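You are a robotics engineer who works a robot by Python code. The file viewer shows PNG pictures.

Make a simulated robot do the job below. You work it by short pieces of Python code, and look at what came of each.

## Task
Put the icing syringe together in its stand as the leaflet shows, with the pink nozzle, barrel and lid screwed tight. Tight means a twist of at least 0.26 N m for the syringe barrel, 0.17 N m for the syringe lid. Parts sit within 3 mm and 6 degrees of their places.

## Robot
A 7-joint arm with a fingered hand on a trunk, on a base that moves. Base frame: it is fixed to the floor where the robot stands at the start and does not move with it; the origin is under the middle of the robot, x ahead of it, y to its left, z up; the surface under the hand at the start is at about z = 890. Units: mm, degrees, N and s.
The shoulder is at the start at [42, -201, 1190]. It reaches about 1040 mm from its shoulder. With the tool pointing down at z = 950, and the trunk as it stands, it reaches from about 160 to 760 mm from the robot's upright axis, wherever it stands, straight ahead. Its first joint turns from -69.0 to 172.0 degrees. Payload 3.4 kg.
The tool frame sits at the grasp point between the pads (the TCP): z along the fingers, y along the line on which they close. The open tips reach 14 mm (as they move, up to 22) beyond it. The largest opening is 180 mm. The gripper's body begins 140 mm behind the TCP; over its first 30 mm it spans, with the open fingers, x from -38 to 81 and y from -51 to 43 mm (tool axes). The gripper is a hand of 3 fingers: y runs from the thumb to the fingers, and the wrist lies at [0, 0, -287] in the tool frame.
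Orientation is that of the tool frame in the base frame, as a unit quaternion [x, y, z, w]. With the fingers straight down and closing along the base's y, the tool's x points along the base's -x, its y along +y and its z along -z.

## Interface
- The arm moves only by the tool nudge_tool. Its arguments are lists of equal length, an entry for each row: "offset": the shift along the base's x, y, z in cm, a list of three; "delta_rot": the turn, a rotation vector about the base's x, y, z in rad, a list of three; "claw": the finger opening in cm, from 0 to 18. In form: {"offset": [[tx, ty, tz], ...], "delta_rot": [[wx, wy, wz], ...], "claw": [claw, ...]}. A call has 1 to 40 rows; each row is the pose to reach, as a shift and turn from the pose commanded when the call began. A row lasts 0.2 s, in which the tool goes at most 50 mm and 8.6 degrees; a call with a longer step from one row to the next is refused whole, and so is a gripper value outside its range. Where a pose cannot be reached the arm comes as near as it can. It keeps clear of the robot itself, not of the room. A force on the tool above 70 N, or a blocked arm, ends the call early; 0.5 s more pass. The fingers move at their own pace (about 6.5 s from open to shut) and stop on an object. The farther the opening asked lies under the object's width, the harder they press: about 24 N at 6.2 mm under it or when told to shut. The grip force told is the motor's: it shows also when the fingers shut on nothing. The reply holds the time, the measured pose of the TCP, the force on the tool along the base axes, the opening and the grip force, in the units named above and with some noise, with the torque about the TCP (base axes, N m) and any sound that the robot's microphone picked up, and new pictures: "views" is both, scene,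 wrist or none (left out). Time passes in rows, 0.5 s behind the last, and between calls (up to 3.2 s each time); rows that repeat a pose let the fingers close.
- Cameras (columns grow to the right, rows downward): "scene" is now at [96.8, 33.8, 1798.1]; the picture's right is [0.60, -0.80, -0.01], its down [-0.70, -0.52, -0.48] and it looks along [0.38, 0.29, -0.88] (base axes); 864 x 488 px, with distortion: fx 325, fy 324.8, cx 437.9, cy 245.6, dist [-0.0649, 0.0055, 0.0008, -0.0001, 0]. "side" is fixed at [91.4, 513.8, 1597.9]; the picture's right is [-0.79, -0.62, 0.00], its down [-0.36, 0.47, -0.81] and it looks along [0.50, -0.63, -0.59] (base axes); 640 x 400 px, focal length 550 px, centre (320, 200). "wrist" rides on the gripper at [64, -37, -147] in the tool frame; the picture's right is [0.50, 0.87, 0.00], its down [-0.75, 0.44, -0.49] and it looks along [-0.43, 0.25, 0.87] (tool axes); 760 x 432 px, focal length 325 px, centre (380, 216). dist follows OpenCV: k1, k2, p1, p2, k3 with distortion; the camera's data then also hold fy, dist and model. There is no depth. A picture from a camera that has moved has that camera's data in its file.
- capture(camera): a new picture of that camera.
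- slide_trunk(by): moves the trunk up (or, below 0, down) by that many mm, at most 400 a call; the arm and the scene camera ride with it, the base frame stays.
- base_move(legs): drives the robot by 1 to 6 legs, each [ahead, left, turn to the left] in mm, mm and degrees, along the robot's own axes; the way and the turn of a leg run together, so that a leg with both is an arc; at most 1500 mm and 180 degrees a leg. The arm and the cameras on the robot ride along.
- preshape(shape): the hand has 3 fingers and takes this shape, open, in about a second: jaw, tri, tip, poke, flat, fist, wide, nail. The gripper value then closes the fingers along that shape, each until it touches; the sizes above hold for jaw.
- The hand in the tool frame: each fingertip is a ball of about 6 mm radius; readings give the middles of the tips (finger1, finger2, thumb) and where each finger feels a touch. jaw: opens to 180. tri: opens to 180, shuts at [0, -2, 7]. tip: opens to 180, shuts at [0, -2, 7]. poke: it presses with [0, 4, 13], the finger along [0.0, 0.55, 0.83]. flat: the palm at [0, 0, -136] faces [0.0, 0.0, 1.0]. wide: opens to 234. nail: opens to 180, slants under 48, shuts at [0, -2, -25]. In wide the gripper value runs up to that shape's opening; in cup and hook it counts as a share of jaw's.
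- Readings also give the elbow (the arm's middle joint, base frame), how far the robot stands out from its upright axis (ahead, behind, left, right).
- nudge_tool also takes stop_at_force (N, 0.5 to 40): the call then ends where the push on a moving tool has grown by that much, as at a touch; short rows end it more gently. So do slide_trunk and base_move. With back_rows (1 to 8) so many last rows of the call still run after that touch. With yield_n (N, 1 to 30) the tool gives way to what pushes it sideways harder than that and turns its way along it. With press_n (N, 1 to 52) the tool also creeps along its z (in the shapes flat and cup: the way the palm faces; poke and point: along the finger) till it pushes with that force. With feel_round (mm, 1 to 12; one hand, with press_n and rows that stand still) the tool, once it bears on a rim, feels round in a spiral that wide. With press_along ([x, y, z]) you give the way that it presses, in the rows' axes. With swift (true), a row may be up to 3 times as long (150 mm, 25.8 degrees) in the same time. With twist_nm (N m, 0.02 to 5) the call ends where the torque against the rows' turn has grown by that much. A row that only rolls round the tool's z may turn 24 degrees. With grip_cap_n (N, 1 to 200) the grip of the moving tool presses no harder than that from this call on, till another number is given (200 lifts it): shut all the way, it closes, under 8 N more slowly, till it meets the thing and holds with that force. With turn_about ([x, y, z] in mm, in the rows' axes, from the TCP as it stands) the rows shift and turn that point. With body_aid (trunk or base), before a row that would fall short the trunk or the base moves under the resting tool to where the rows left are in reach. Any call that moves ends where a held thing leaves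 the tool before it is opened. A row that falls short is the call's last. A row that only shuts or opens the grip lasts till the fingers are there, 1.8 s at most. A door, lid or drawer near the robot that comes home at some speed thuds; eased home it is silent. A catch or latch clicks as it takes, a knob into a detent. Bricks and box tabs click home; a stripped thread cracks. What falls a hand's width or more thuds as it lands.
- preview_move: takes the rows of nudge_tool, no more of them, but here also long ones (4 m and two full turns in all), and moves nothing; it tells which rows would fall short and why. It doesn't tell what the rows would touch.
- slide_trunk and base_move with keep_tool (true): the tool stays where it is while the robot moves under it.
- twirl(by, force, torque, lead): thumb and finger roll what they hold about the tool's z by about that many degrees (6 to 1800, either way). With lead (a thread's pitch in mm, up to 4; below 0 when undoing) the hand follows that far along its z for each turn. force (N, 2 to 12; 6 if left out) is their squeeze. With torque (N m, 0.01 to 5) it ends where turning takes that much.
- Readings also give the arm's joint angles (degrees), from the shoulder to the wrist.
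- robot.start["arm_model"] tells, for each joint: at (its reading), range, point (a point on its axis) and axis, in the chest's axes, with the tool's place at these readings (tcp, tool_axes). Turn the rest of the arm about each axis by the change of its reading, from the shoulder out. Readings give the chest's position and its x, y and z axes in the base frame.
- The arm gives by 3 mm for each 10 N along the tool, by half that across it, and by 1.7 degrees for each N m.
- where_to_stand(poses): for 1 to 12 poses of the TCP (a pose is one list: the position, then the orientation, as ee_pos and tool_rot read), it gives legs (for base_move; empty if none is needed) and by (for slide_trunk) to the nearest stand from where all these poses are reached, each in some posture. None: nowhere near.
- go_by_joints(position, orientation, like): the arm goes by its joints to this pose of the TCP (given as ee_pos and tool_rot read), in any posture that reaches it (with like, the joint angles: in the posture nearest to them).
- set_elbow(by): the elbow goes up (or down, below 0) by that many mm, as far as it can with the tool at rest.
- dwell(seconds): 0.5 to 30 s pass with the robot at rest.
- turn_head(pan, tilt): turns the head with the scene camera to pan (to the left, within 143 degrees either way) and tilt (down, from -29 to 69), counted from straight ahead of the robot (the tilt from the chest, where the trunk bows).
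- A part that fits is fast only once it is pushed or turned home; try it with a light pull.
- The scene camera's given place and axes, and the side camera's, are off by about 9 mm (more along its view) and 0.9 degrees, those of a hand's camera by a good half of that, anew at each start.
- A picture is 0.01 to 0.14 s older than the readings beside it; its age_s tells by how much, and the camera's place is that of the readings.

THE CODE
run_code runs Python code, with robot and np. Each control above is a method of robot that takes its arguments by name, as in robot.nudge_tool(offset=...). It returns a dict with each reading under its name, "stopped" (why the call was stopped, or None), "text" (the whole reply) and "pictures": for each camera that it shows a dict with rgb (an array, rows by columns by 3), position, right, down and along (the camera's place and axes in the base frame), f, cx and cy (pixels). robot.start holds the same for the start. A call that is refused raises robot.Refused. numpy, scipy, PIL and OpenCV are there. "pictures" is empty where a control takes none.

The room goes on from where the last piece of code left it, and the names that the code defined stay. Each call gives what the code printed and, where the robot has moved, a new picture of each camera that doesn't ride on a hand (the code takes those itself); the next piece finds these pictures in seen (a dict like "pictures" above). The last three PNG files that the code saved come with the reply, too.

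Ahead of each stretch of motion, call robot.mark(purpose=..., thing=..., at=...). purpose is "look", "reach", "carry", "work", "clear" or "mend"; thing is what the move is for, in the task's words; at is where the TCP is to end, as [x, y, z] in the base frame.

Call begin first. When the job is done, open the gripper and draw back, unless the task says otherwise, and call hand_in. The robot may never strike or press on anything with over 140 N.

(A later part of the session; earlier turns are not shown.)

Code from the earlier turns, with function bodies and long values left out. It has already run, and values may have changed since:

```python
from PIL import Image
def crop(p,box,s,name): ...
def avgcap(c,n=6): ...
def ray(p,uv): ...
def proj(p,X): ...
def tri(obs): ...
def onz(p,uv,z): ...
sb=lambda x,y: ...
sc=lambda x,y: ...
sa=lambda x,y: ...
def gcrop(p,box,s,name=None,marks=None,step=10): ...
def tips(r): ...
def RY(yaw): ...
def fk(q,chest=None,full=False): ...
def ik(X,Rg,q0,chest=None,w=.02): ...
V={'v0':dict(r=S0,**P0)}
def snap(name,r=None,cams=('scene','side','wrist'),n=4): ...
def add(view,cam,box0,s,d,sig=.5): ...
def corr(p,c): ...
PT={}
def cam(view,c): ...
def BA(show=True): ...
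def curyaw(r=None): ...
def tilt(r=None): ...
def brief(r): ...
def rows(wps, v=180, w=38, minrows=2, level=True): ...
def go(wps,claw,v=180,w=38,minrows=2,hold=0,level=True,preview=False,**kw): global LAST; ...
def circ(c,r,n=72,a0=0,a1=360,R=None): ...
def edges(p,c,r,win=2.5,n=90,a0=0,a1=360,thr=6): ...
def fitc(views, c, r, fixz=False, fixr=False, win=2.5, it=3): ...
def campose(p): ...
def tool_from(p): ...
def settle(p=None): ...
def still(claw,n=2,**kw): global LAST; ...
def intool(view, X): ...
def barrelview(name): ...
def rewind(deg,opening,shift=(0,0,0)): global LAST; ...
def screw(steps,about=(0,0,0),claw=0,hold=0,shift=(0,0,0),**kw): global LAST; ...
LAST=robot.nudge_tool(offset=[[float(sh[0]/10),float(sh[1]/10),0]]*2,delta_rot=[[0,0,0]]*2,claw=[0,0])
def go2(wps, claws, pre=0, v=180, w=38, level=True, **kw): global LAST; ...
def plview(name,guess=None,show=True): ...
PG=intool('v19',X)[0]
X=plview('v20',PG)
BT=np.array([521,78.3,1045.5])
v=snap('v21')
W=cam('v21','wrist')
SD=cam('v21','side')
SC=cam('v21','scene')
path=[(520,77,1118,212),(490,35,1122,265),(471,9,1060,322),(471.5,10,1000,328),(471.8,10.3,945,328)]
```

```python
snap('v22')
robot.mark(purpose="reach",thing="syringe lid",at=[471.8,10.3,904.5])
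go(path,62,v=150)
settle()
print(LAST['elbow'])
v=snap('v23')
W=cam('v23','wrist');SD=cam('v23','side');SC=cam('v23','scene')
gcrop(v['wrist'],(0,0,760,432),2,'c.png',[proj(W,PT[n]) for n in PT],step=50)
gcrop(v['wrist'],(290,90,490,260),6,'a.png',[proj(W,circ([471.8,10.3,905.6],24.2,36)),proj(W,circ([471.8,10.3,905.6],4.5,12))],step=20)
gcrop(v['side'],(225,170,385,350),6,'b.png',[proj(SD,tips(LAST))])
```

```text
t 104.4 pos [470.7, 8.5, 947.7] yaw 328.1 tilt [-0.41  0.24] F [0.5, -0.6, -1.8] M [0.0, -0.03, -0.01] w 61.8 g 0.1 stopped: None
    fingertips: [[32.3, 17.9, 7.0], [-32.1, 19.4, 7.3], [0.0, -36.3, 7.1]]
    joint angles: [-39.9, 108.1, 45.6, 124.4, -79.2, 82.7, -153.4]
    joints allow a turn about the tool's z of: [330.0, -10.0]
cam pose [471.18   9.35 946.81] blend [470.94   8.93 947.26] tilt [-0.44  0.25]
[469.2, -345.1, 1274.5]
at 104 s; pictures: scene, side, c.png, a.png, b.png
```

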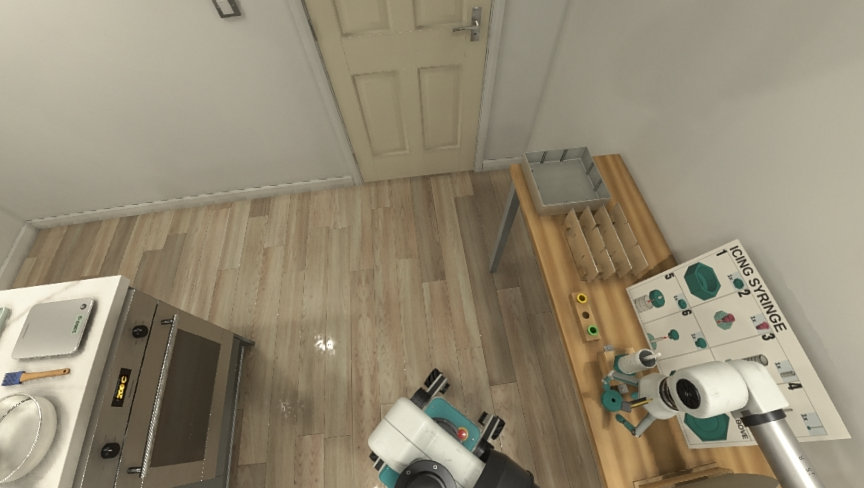

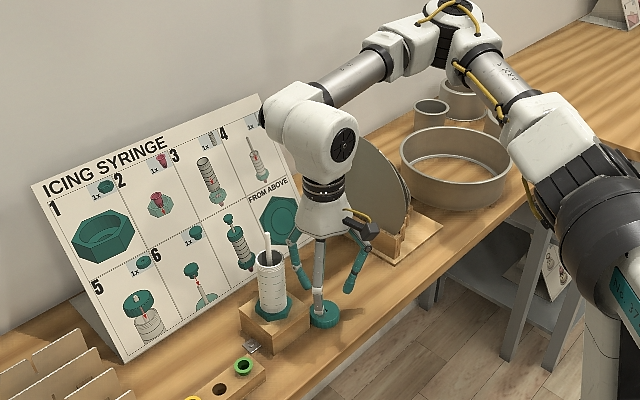

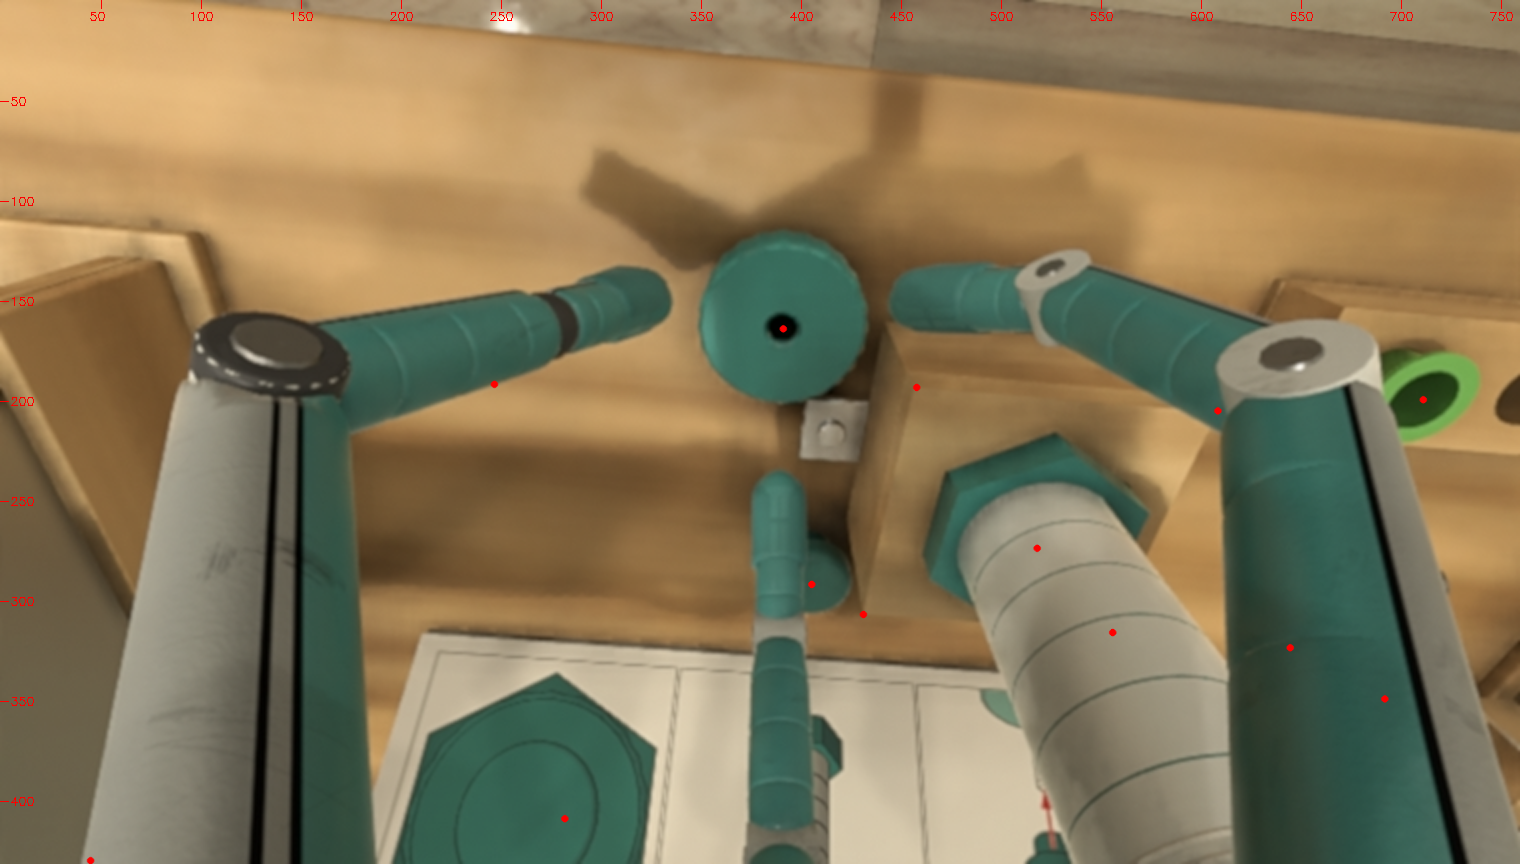

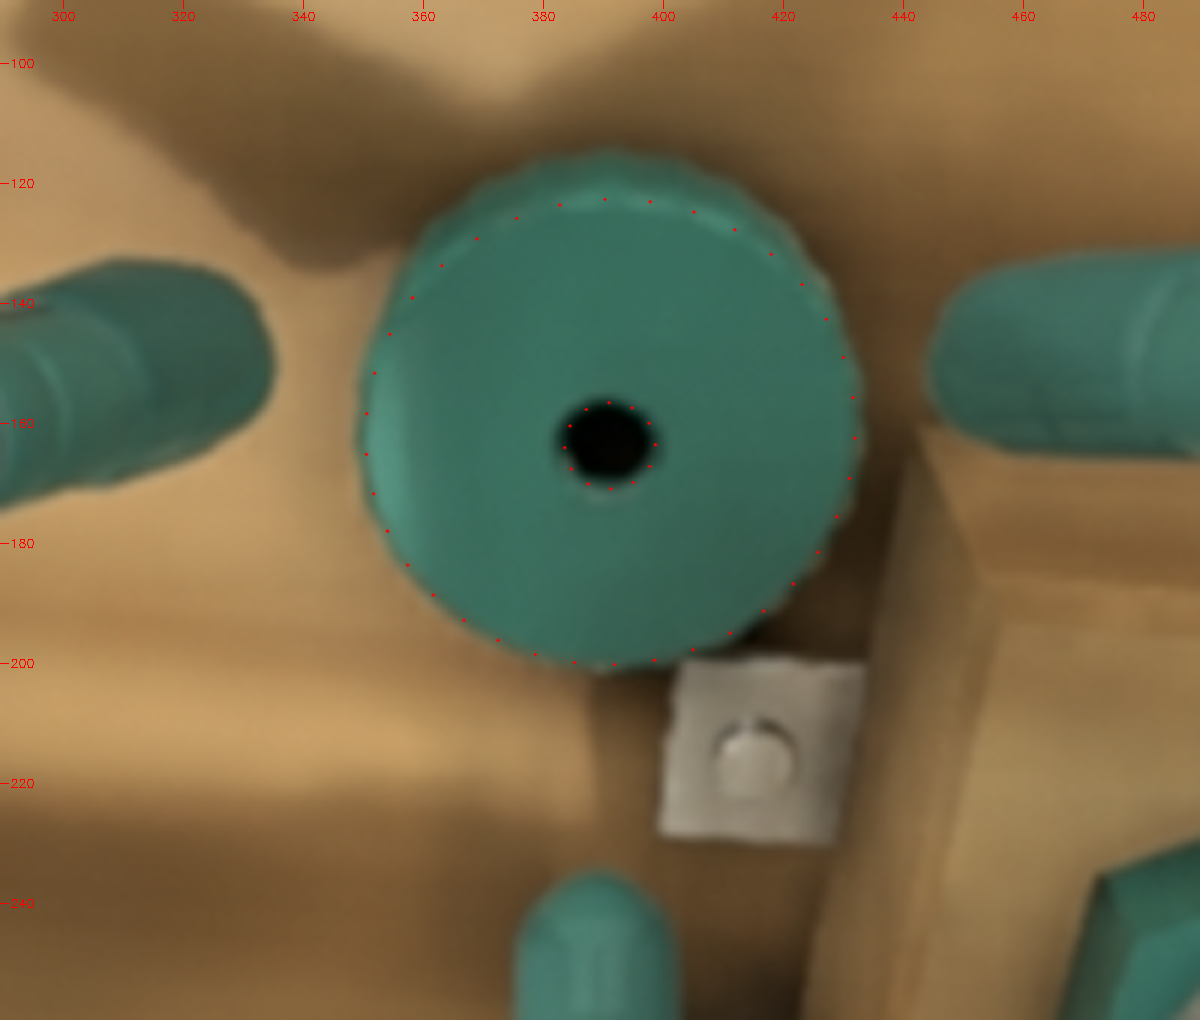

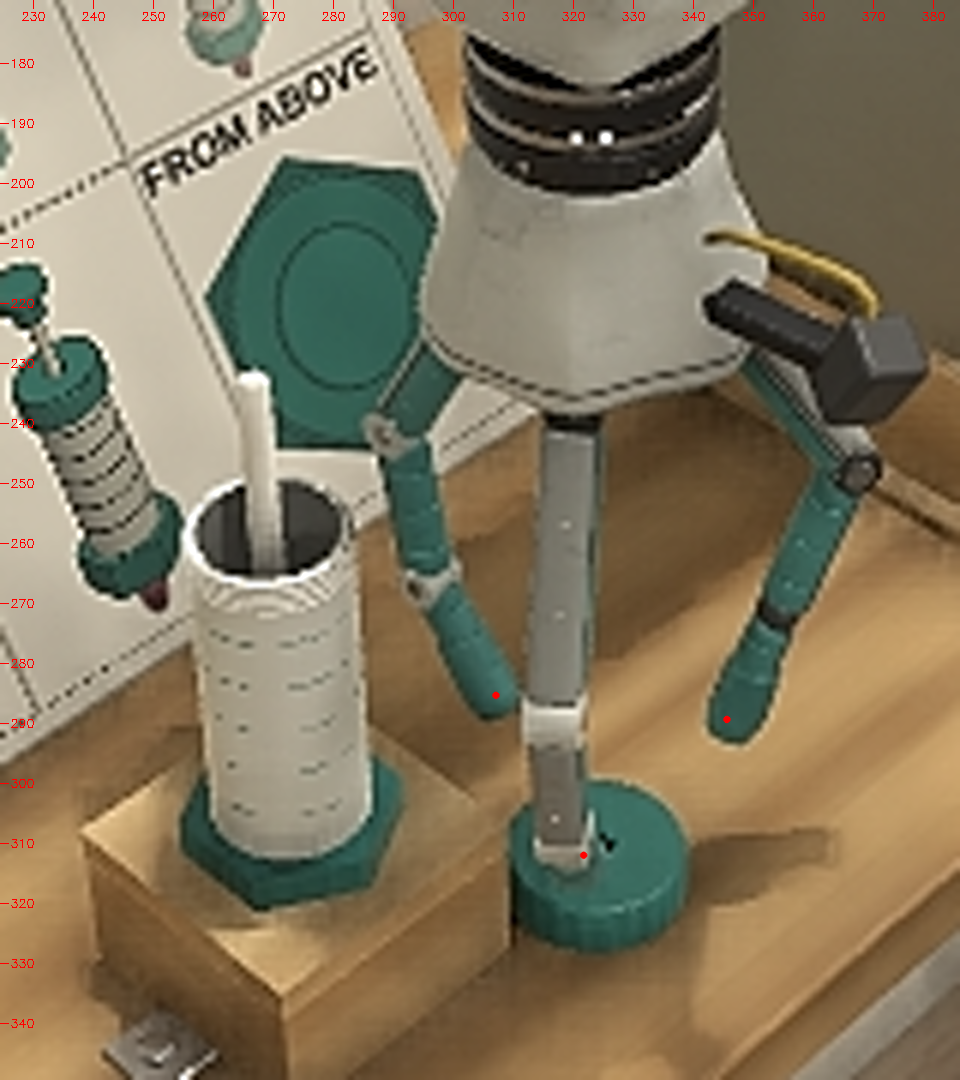

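```python
go([(471.8,10.6,935,328),(471.8,10.6,905.2,328)],62,v=30,stop_at_force=4,level=False)
settle()
v=snap('v24')
W=cam('v24','wrist');SD=cam('v24','side')
x=fitc([W],[471.8,10.3,905.6],4.6,fixz=True,win=3);print(x,intool('v24',x[0][:3]))
gcrop(v['wrist'],(290,100,490,270),6,'a.png',[proj(W,circ(x[0][:3],24.7,36)),proj(W,circ(x[0][:3],4.5,12))],step=20)
gcrop(v['side'],(225,190,385,350),6,'b.png',[proj(SD,tips(LAST))])
```

```text
t 107.1 pos [469.7, 11.5, 904.3] yaw 328.1 tilt [-0.41  0.24] F [-1.5, 1.2, 0.0] M [-0.03, -0.01, 0.0] w 61.8 g 0.2 stopped: None
    fingertips: [[32.3, 17.9, 7.0], [-32.1, 19.4, 7.3], [0.0, -36.3, 7.1]]
    joint angles: [-43.9, 109.2, 42.6, 124.7, -83.2, 77.0, -152.3]
    joints allow a turn about the tool's z of: [340.0, -20.0]
cam pose [472.23  12.96 904.68] blend [470.97  12.23 904.49] tilt [-0.41  0.3 ]
(array([472.68,  11.05, 905.6 ,   4.32]), 0.12, [90]) (array([-1.38, -1.38, -0.93]), array([ 0.44, -1.91,  0.92]))
at 107 s; pictures: scene, side, a.png, b.png
```

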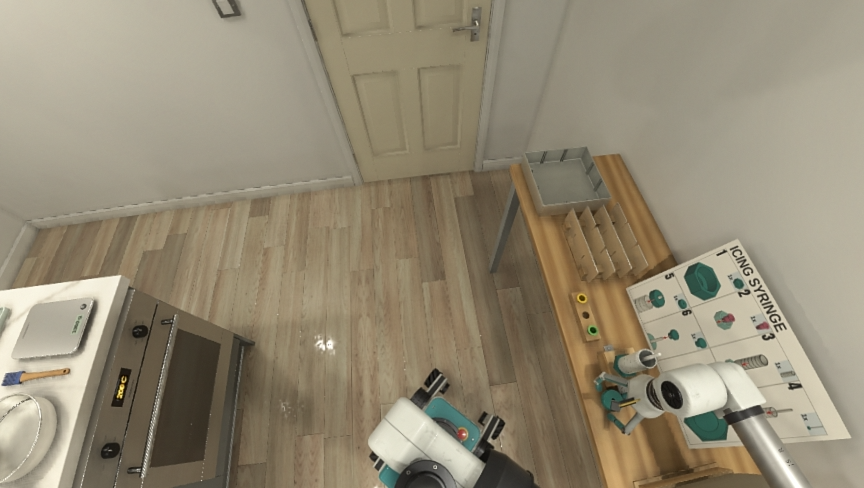

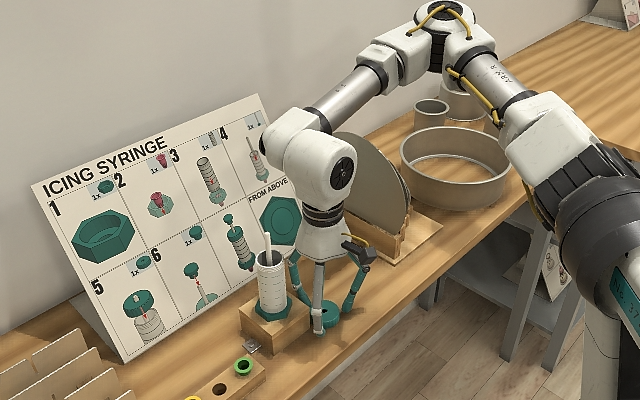

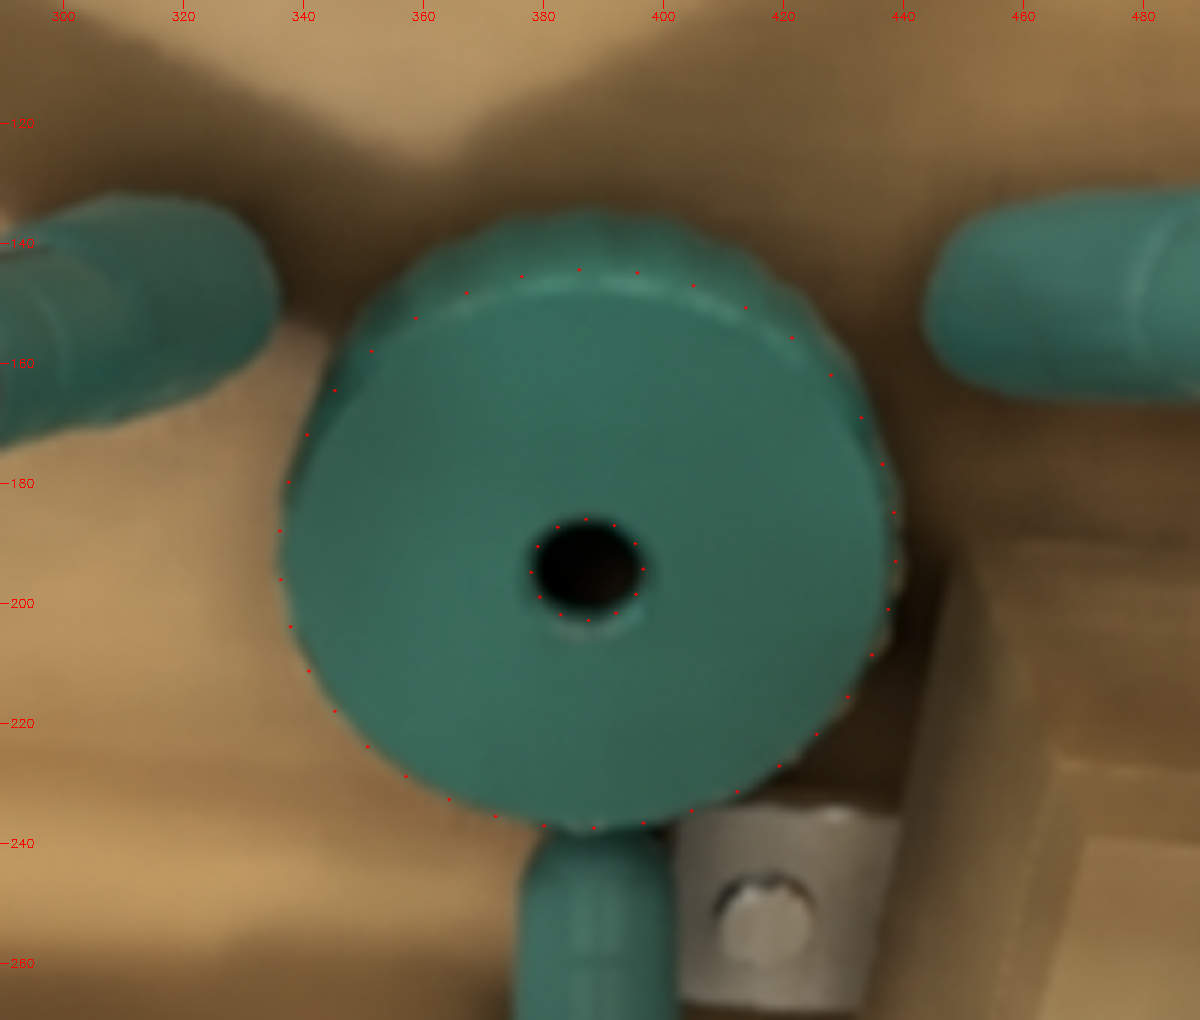

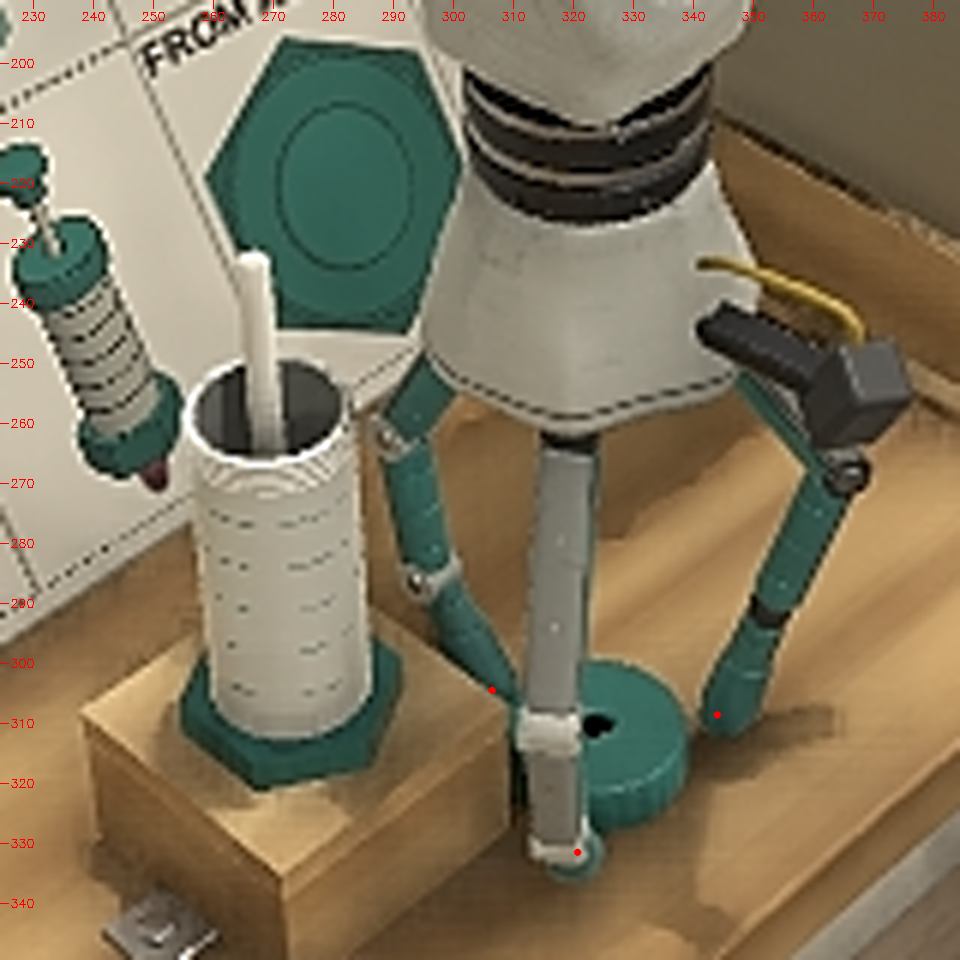

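```python
still(0,1,grip_cap_n=18)
settle()
v=snap('v25')
W=cam('v25','wrist')
x=fitc([W],[472.6,11,905.6],4.4,fixz=True,win=4);print(x,intool('v25',x[0][:3]))
gcrop(v['wrist'],(290,100,490,270),5,'a.png',[proj(W,circ(x[0][:3],24.7,36)),proj(W,circ(x[0][:3],4.5,12)),proj(W,circ(x[0][:3]-[0,0,17.5],24.7,36))],step=20)
RT=np.array([521,78.4,1092.5])
W=cam('v22','wrist')
gcrop(V['v22']['wrist'],(300,40,480,240),6,'b.png',[proj(W,circ(RT,2.9,12)),proj(W,circ(BT,18.1,24))]+[proj(W,PT[n]) for n in PT],step=20)
a=gcrop(v['side'],(250,220,290,280),14,None,[proj(cam('v25','side'),circ(RT,2.9,8)),proj(cam('v25','side'),circ(BT,18.1,24))])
b=gcrop(v['scene'],(625,325,685,385),14,None,[proj(cam('v25','scene'),circ(RT,2.9,8)),proj(cam('v25','scene'),circ(BT,18.1,24))])
Image.fromarray(np.hstack([a,b])).save('c.png')
```

```text
t 108.7 pos [469.9, 11.5, 904.1] yaw 328.1 tilt [-0.38  0.35] F [-0.1, 0.0, -0.7] M [0.01, -0.01, -0.02] w 45.7 g 18.3 stopped: None
    mean force: [0.17, 0.18, 0.12]
    fingertips: [[25.1, 15.1, 6.6], [-24.5, 15.3, 7.4], [-0.4, -24.5, 6.4]]
    touch: [[20.7, 13.8, 7.2], [-22.1, 13.5, 7.3], [0.5, -22.4, 5.8]]
    joint angles: [-43.9, 109.2, 42.6, 124.7, -83.3, 77.0, -152.3]
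    joints allow a turn about the tool's z of: [340.0, -20.0]
cam pose [472.46  12.88 904.4 ] blend [471.18  12.19 904.25] tilt [-0.39  0.36]
(array([473.26,  14.46, 905.6 ,   4.31]), 0.19, [90]) (array([ 0.17,  1.76, -1.2 ]), array([0.8 , 1.58, 1.2 ]))
at 109 s; pictures: scene, side, a.png, b.png, c.png
```

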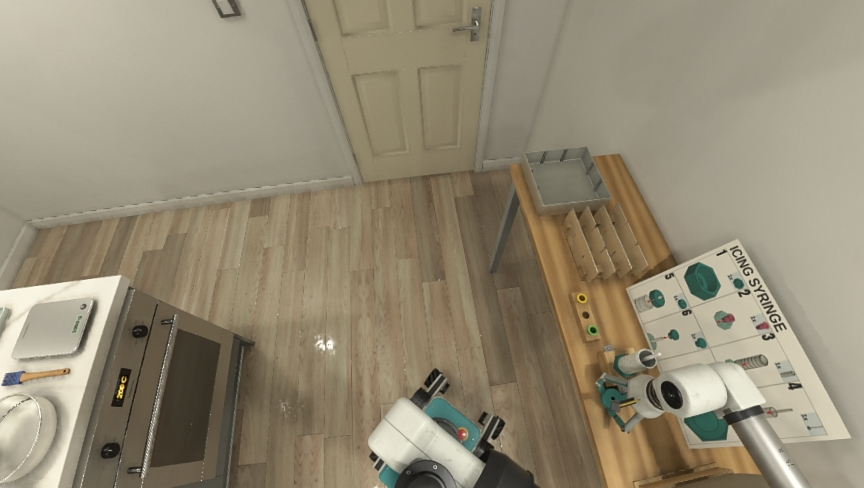

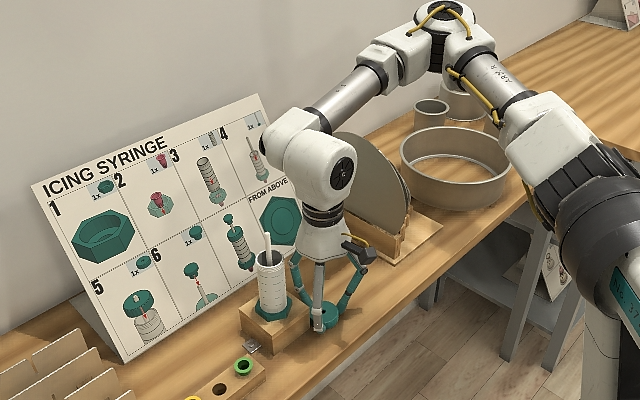

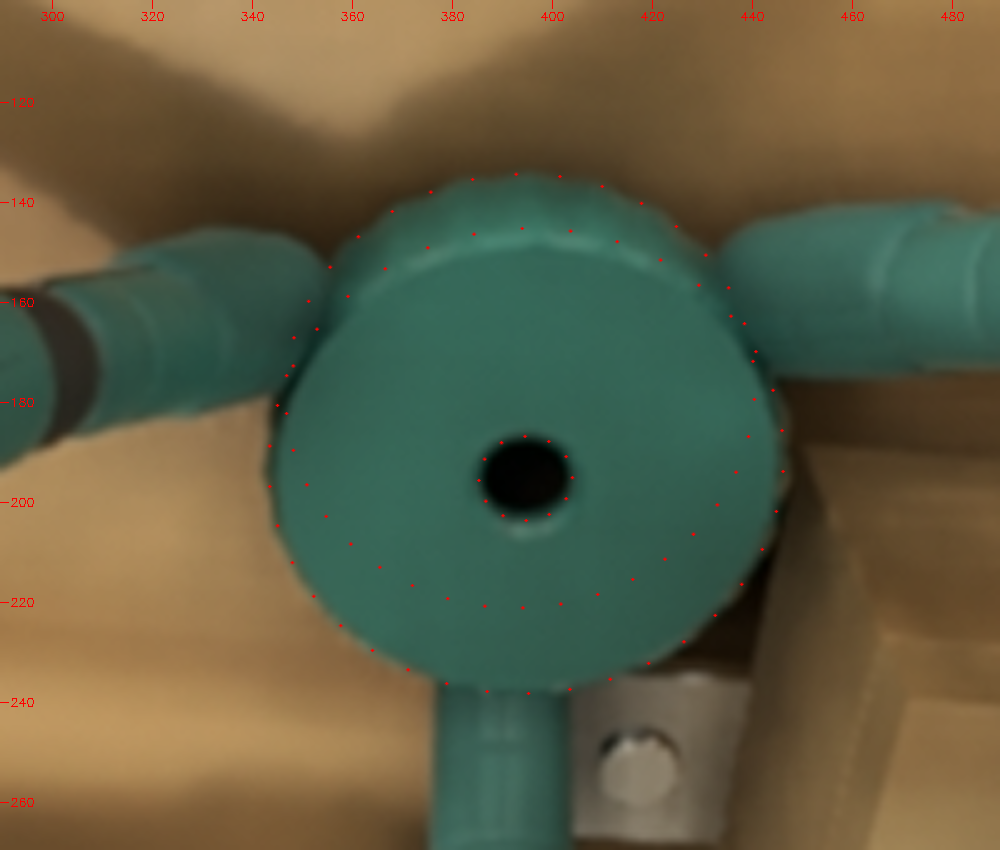

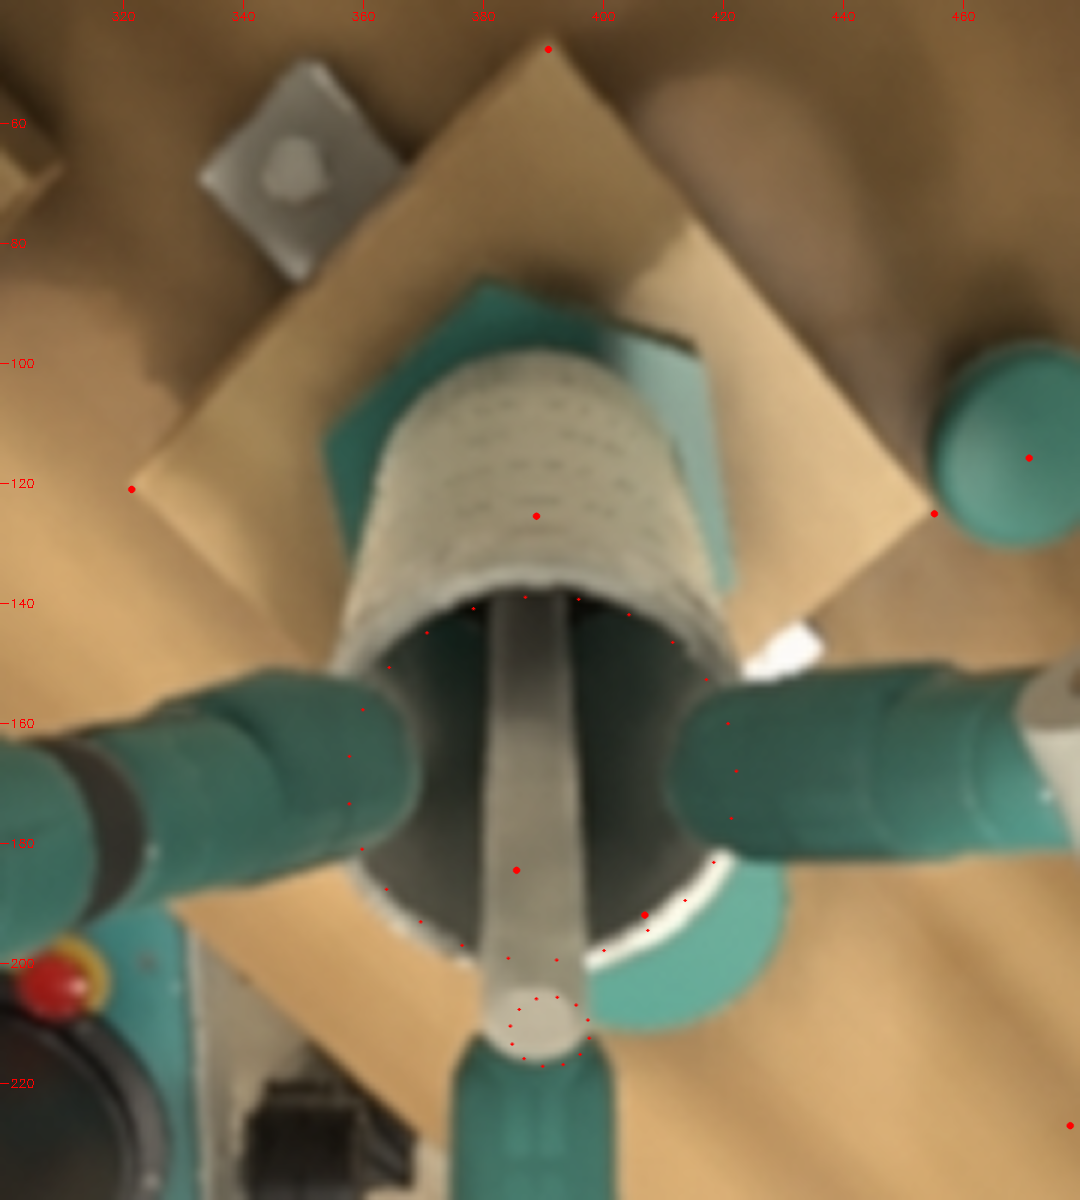

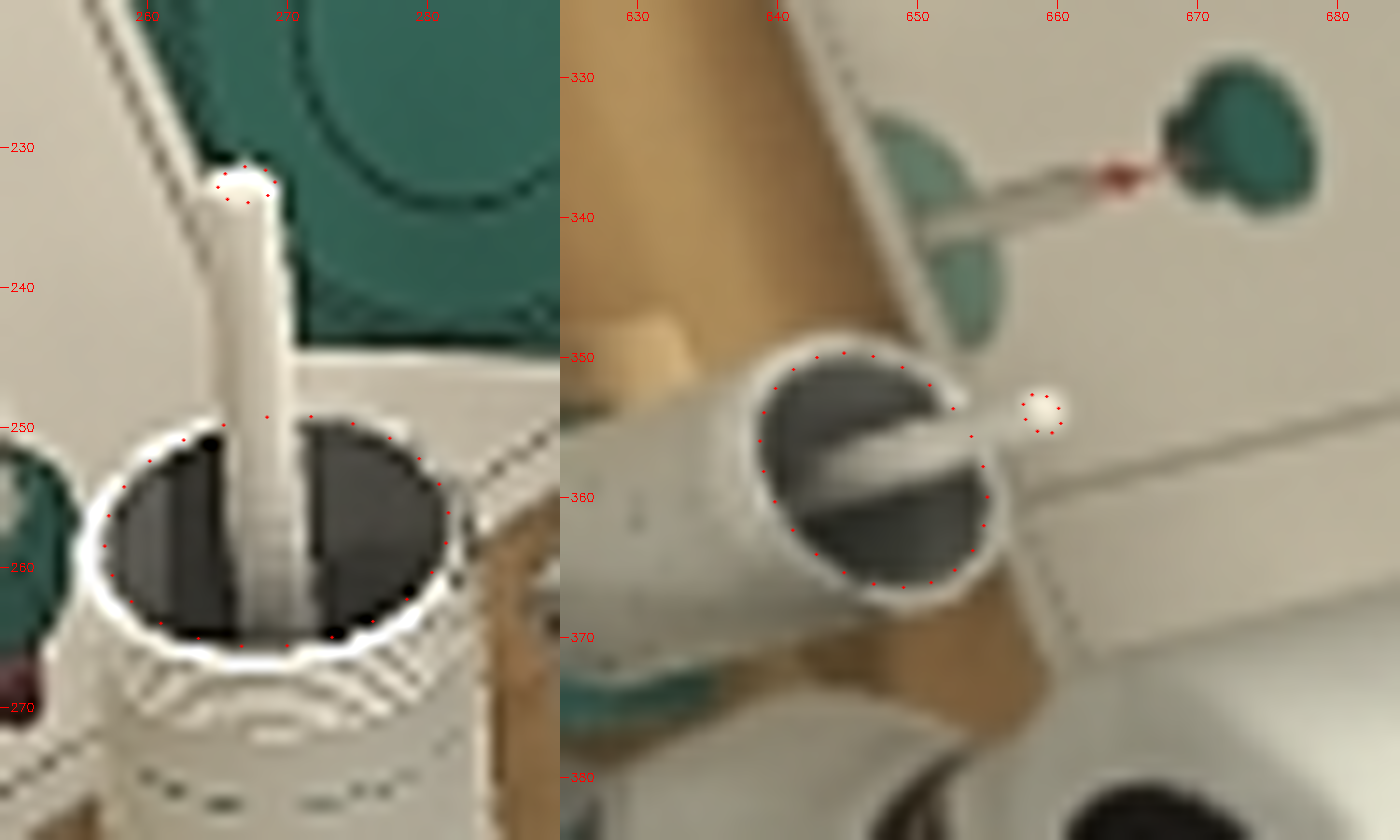

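```python
RT=np.array([521,78.7,1092.5]);LG=np.array([0.17,1.76,-1.2])
robot.mark(purpose="carry",thing="syringe lid",at=[520,77,1052])
go([(469,6,945,328),(470,8,1040,329),(484,28,1115,330),(506,58,1130,330),(520.1,77.2,1118,330)],0,v=130)
settle()
def lidview(name,n=4):
    v=snap(name,n=n);W=cam(name,'wrist');SD=cam(name,'side');SC=cam(name,'scene');t,R=tool_from(v['wrist'])
    x=fitc([W],t+R.apply(LG),4.4,fixz=True,win=3);X=x[0][:3];print('hole',x,intool(name,X))
    gcrop(v['wrist'],(290,40,490,260),5,'a.png',[proj(W,circ(X,24.7,36)),proj(W,circ(X,4.5,12)),proj(W,circ(X-[0,0,17.5],24.7,36))]+[proj(W,PT[n]) for n in PT if n[:2]=='st'],step=20)
    gcrop(v['side'],(235,195,305,285),11,'b.png',[proj(SD,circ(X,24.7,24)),proj(SD,circ(X,4.5,8)),proj(SD,circ(BT,18.1,24))])
    gcrop(v['scene'],(615,320,705,390),12,'c.png',[proj(SC,circ(X,24.7,24)),proj(SC,circ(X,4.5,8)),proj(SC,circ(BT,18.1,24))])
    return X
X=lidview('v26')
```

```text
t 111.5 pos [519.1, 77.2, 1116.9] yaw 329.9 tilt [ 0.22 -0.06] F [0.3, 0.8, -0.3] M [0.01, 0.02, 0.01] w 45.6 g 17.9 stopped: None
    fingertips: [[25.2, 16.3, 6.2], [-24.5, 15.3, 7.4], [-0.4, -24.5, 6.4]]
    touch: [[22.4, 15.1, 5.4], [-21.6, 13.1, 7.2], [0.2, -21.9, 5.4]]
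    joint angles: [-33.5, 124.0, 54.4, 102.8, -62.3, 94.4, -162.8]
    joints allow a turn about the tool's z of: [350.0, -10.0]
cam pose [ 519.83   77.31 1116.32] blend [ 519.47   77.25 1116.61] tilt [ 0.23 -0.02]
hole (array([ 520.34,   78.83, 1117.53,    4.46]), 0.23, [90]) (array([ 0.32,  1.57, -1.2 ]), array([0.51, 1.52, 1.2 ]))
at 112 s; pictures: scene, side, a.png, b.png, c.png
```

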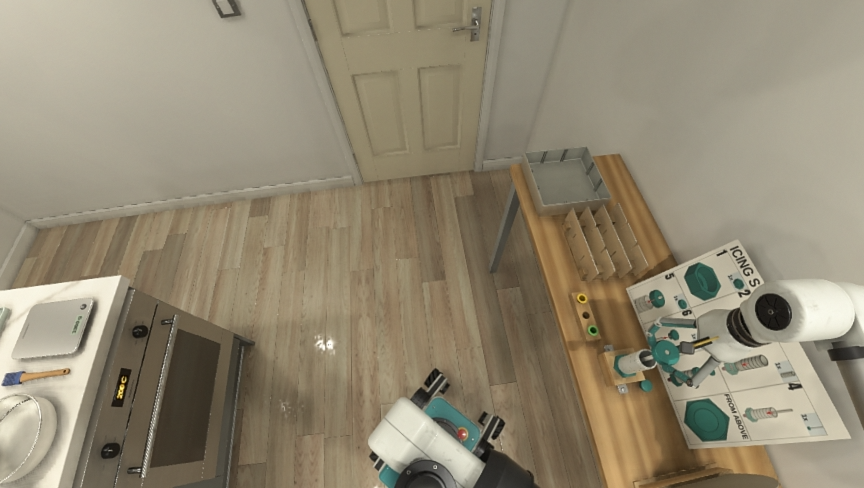

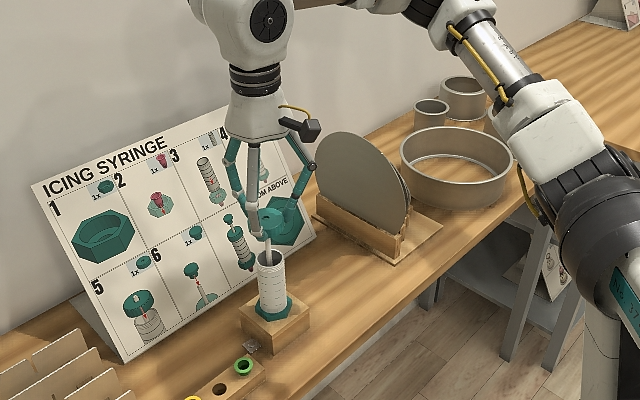

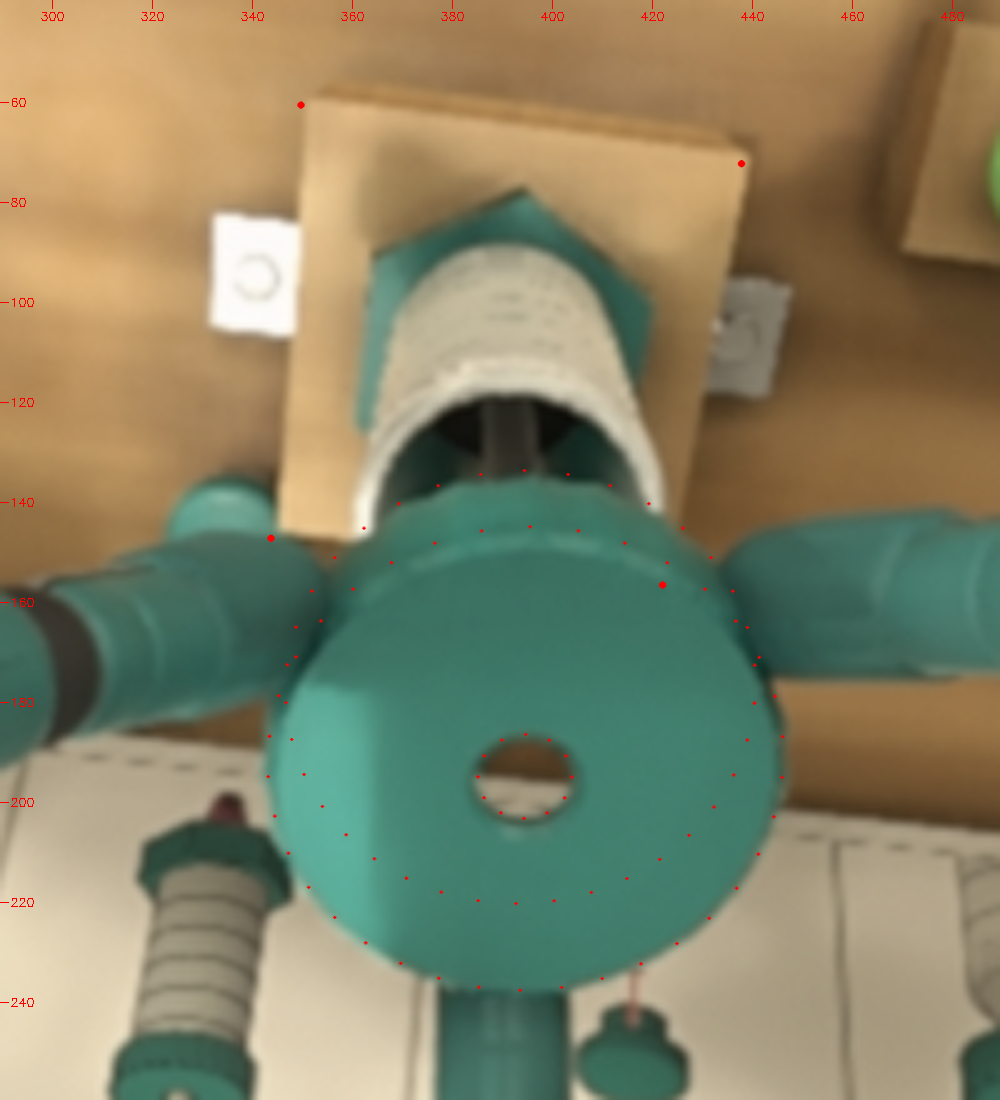

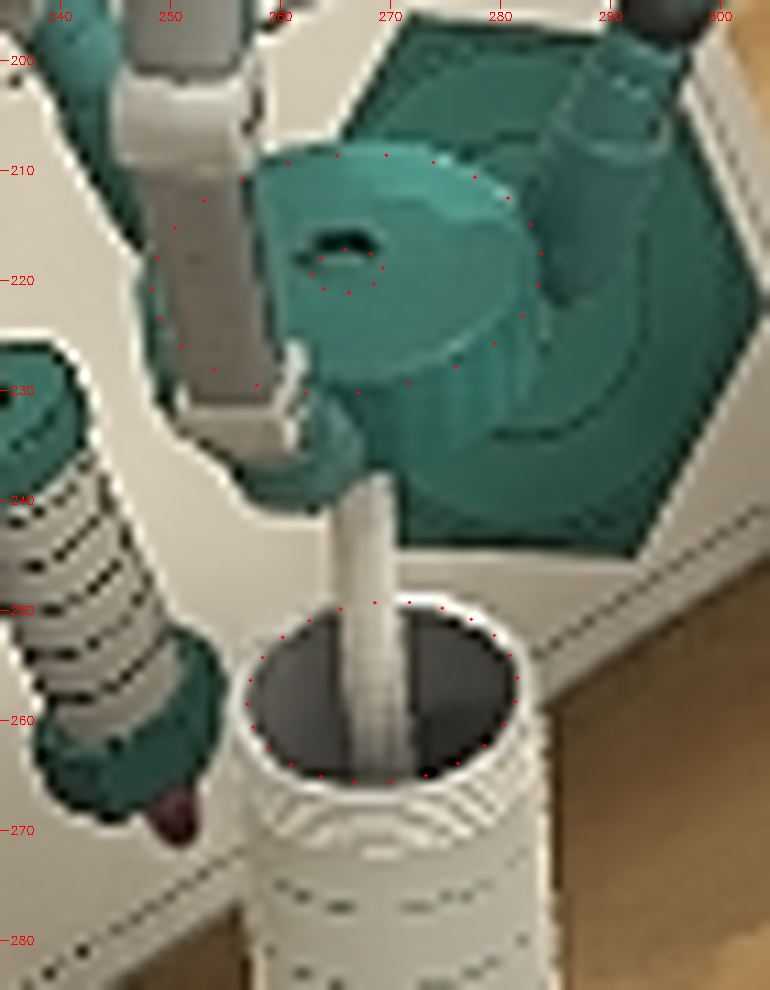

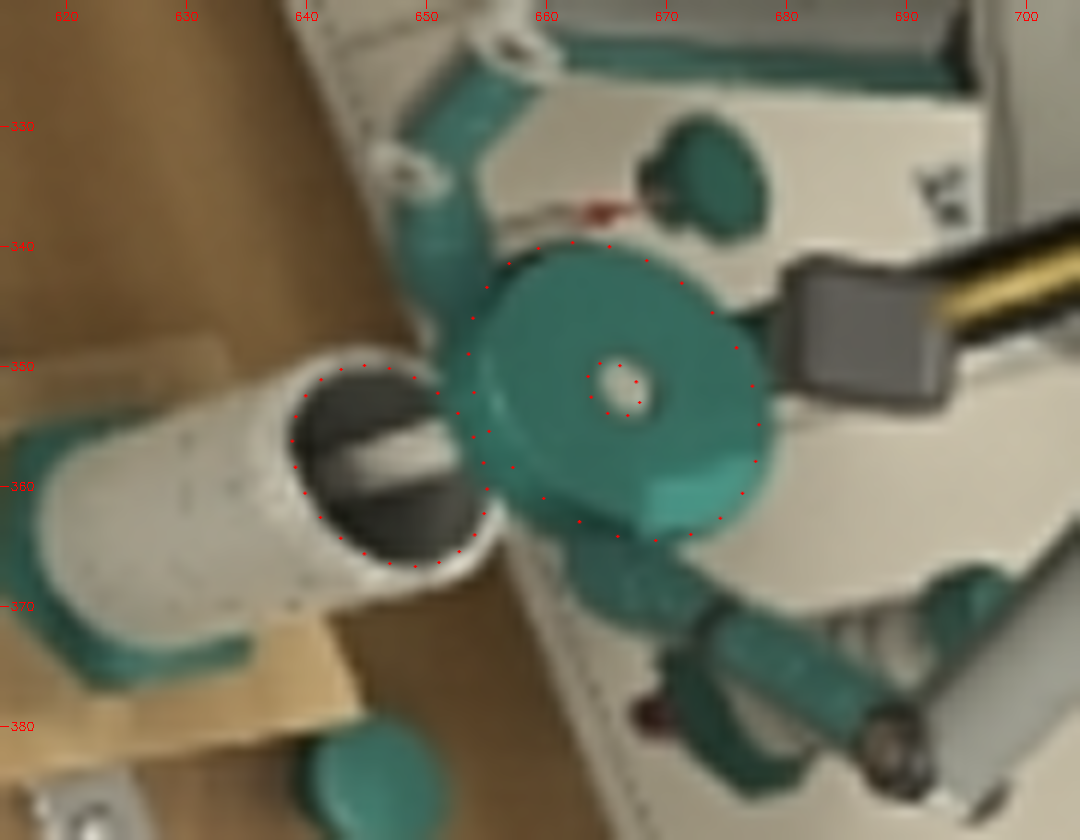

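```python
W=cam('v26','wrist')
b=fitc([(W,110,250)],BT,18.08,fixz=True,fixr=True,win=2.5);print(b,X)
p=np.array(LAST['ee_pos'])
go([(p[0]-.2,p[1]+.3,1108,329.9),(p[0]-.2,p[1]+.3,1044,329.9)],0,v=22,stop_at_force=3.5,level=False)
settle()
X=lidview('v27')
```

```text
(array([ 519.33,   78.77, 1045.5 ,   18.08]), 0.1, [90]) [ 520.34   78.83 1117.53]
t 115.3 pos [520.8, 75.8, 1056.5] yaw 329.9 tilt [0.14 0.08] F [-0.8, 0.7, -1.5] M [0.08, 0.03, 0.0] w 45.4 g 17.8 stopped: stopped in row 16: the force on the tool changed by as much as was asked; the commanded pose now lies on the row's line, as far along as the tool got
    fingertips: [[25.2, 16.3, 6.2], [-24.5, 15.3, 7.4], [-0.4, -24.5, 6.4]]
    touch: [[22.2, 15.2, 6.4], [-22.6, 14.8, 7.3], [0.3, -21.5, 5.7]]
    joint angles: [-37.5, 121.7, 52.5, 107.3, -66.7, 88.7, -161.1]
    joints allow a turn about the tool's z of: [350.0, -10.0]
    stopped in row 16: the force on the tool changed by as much as was asked; the commanded pose now lies on the row's line, as far along as the tool got
cam pose [ 521.68   76.47 1058.4 ] blend [ 521.24   76.13 1057.45] tilt [0.18 0.11]
hole (array([ 522.76,   78.2 , 1059.6 ,    4.28]), 0.21, [62]) (array([-0.06,  2.05, -1.2 ]), array([1.08, 1.73, 1.21]))
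at 115 s; pictures: scene, side, a.png, b.png, c.png
```

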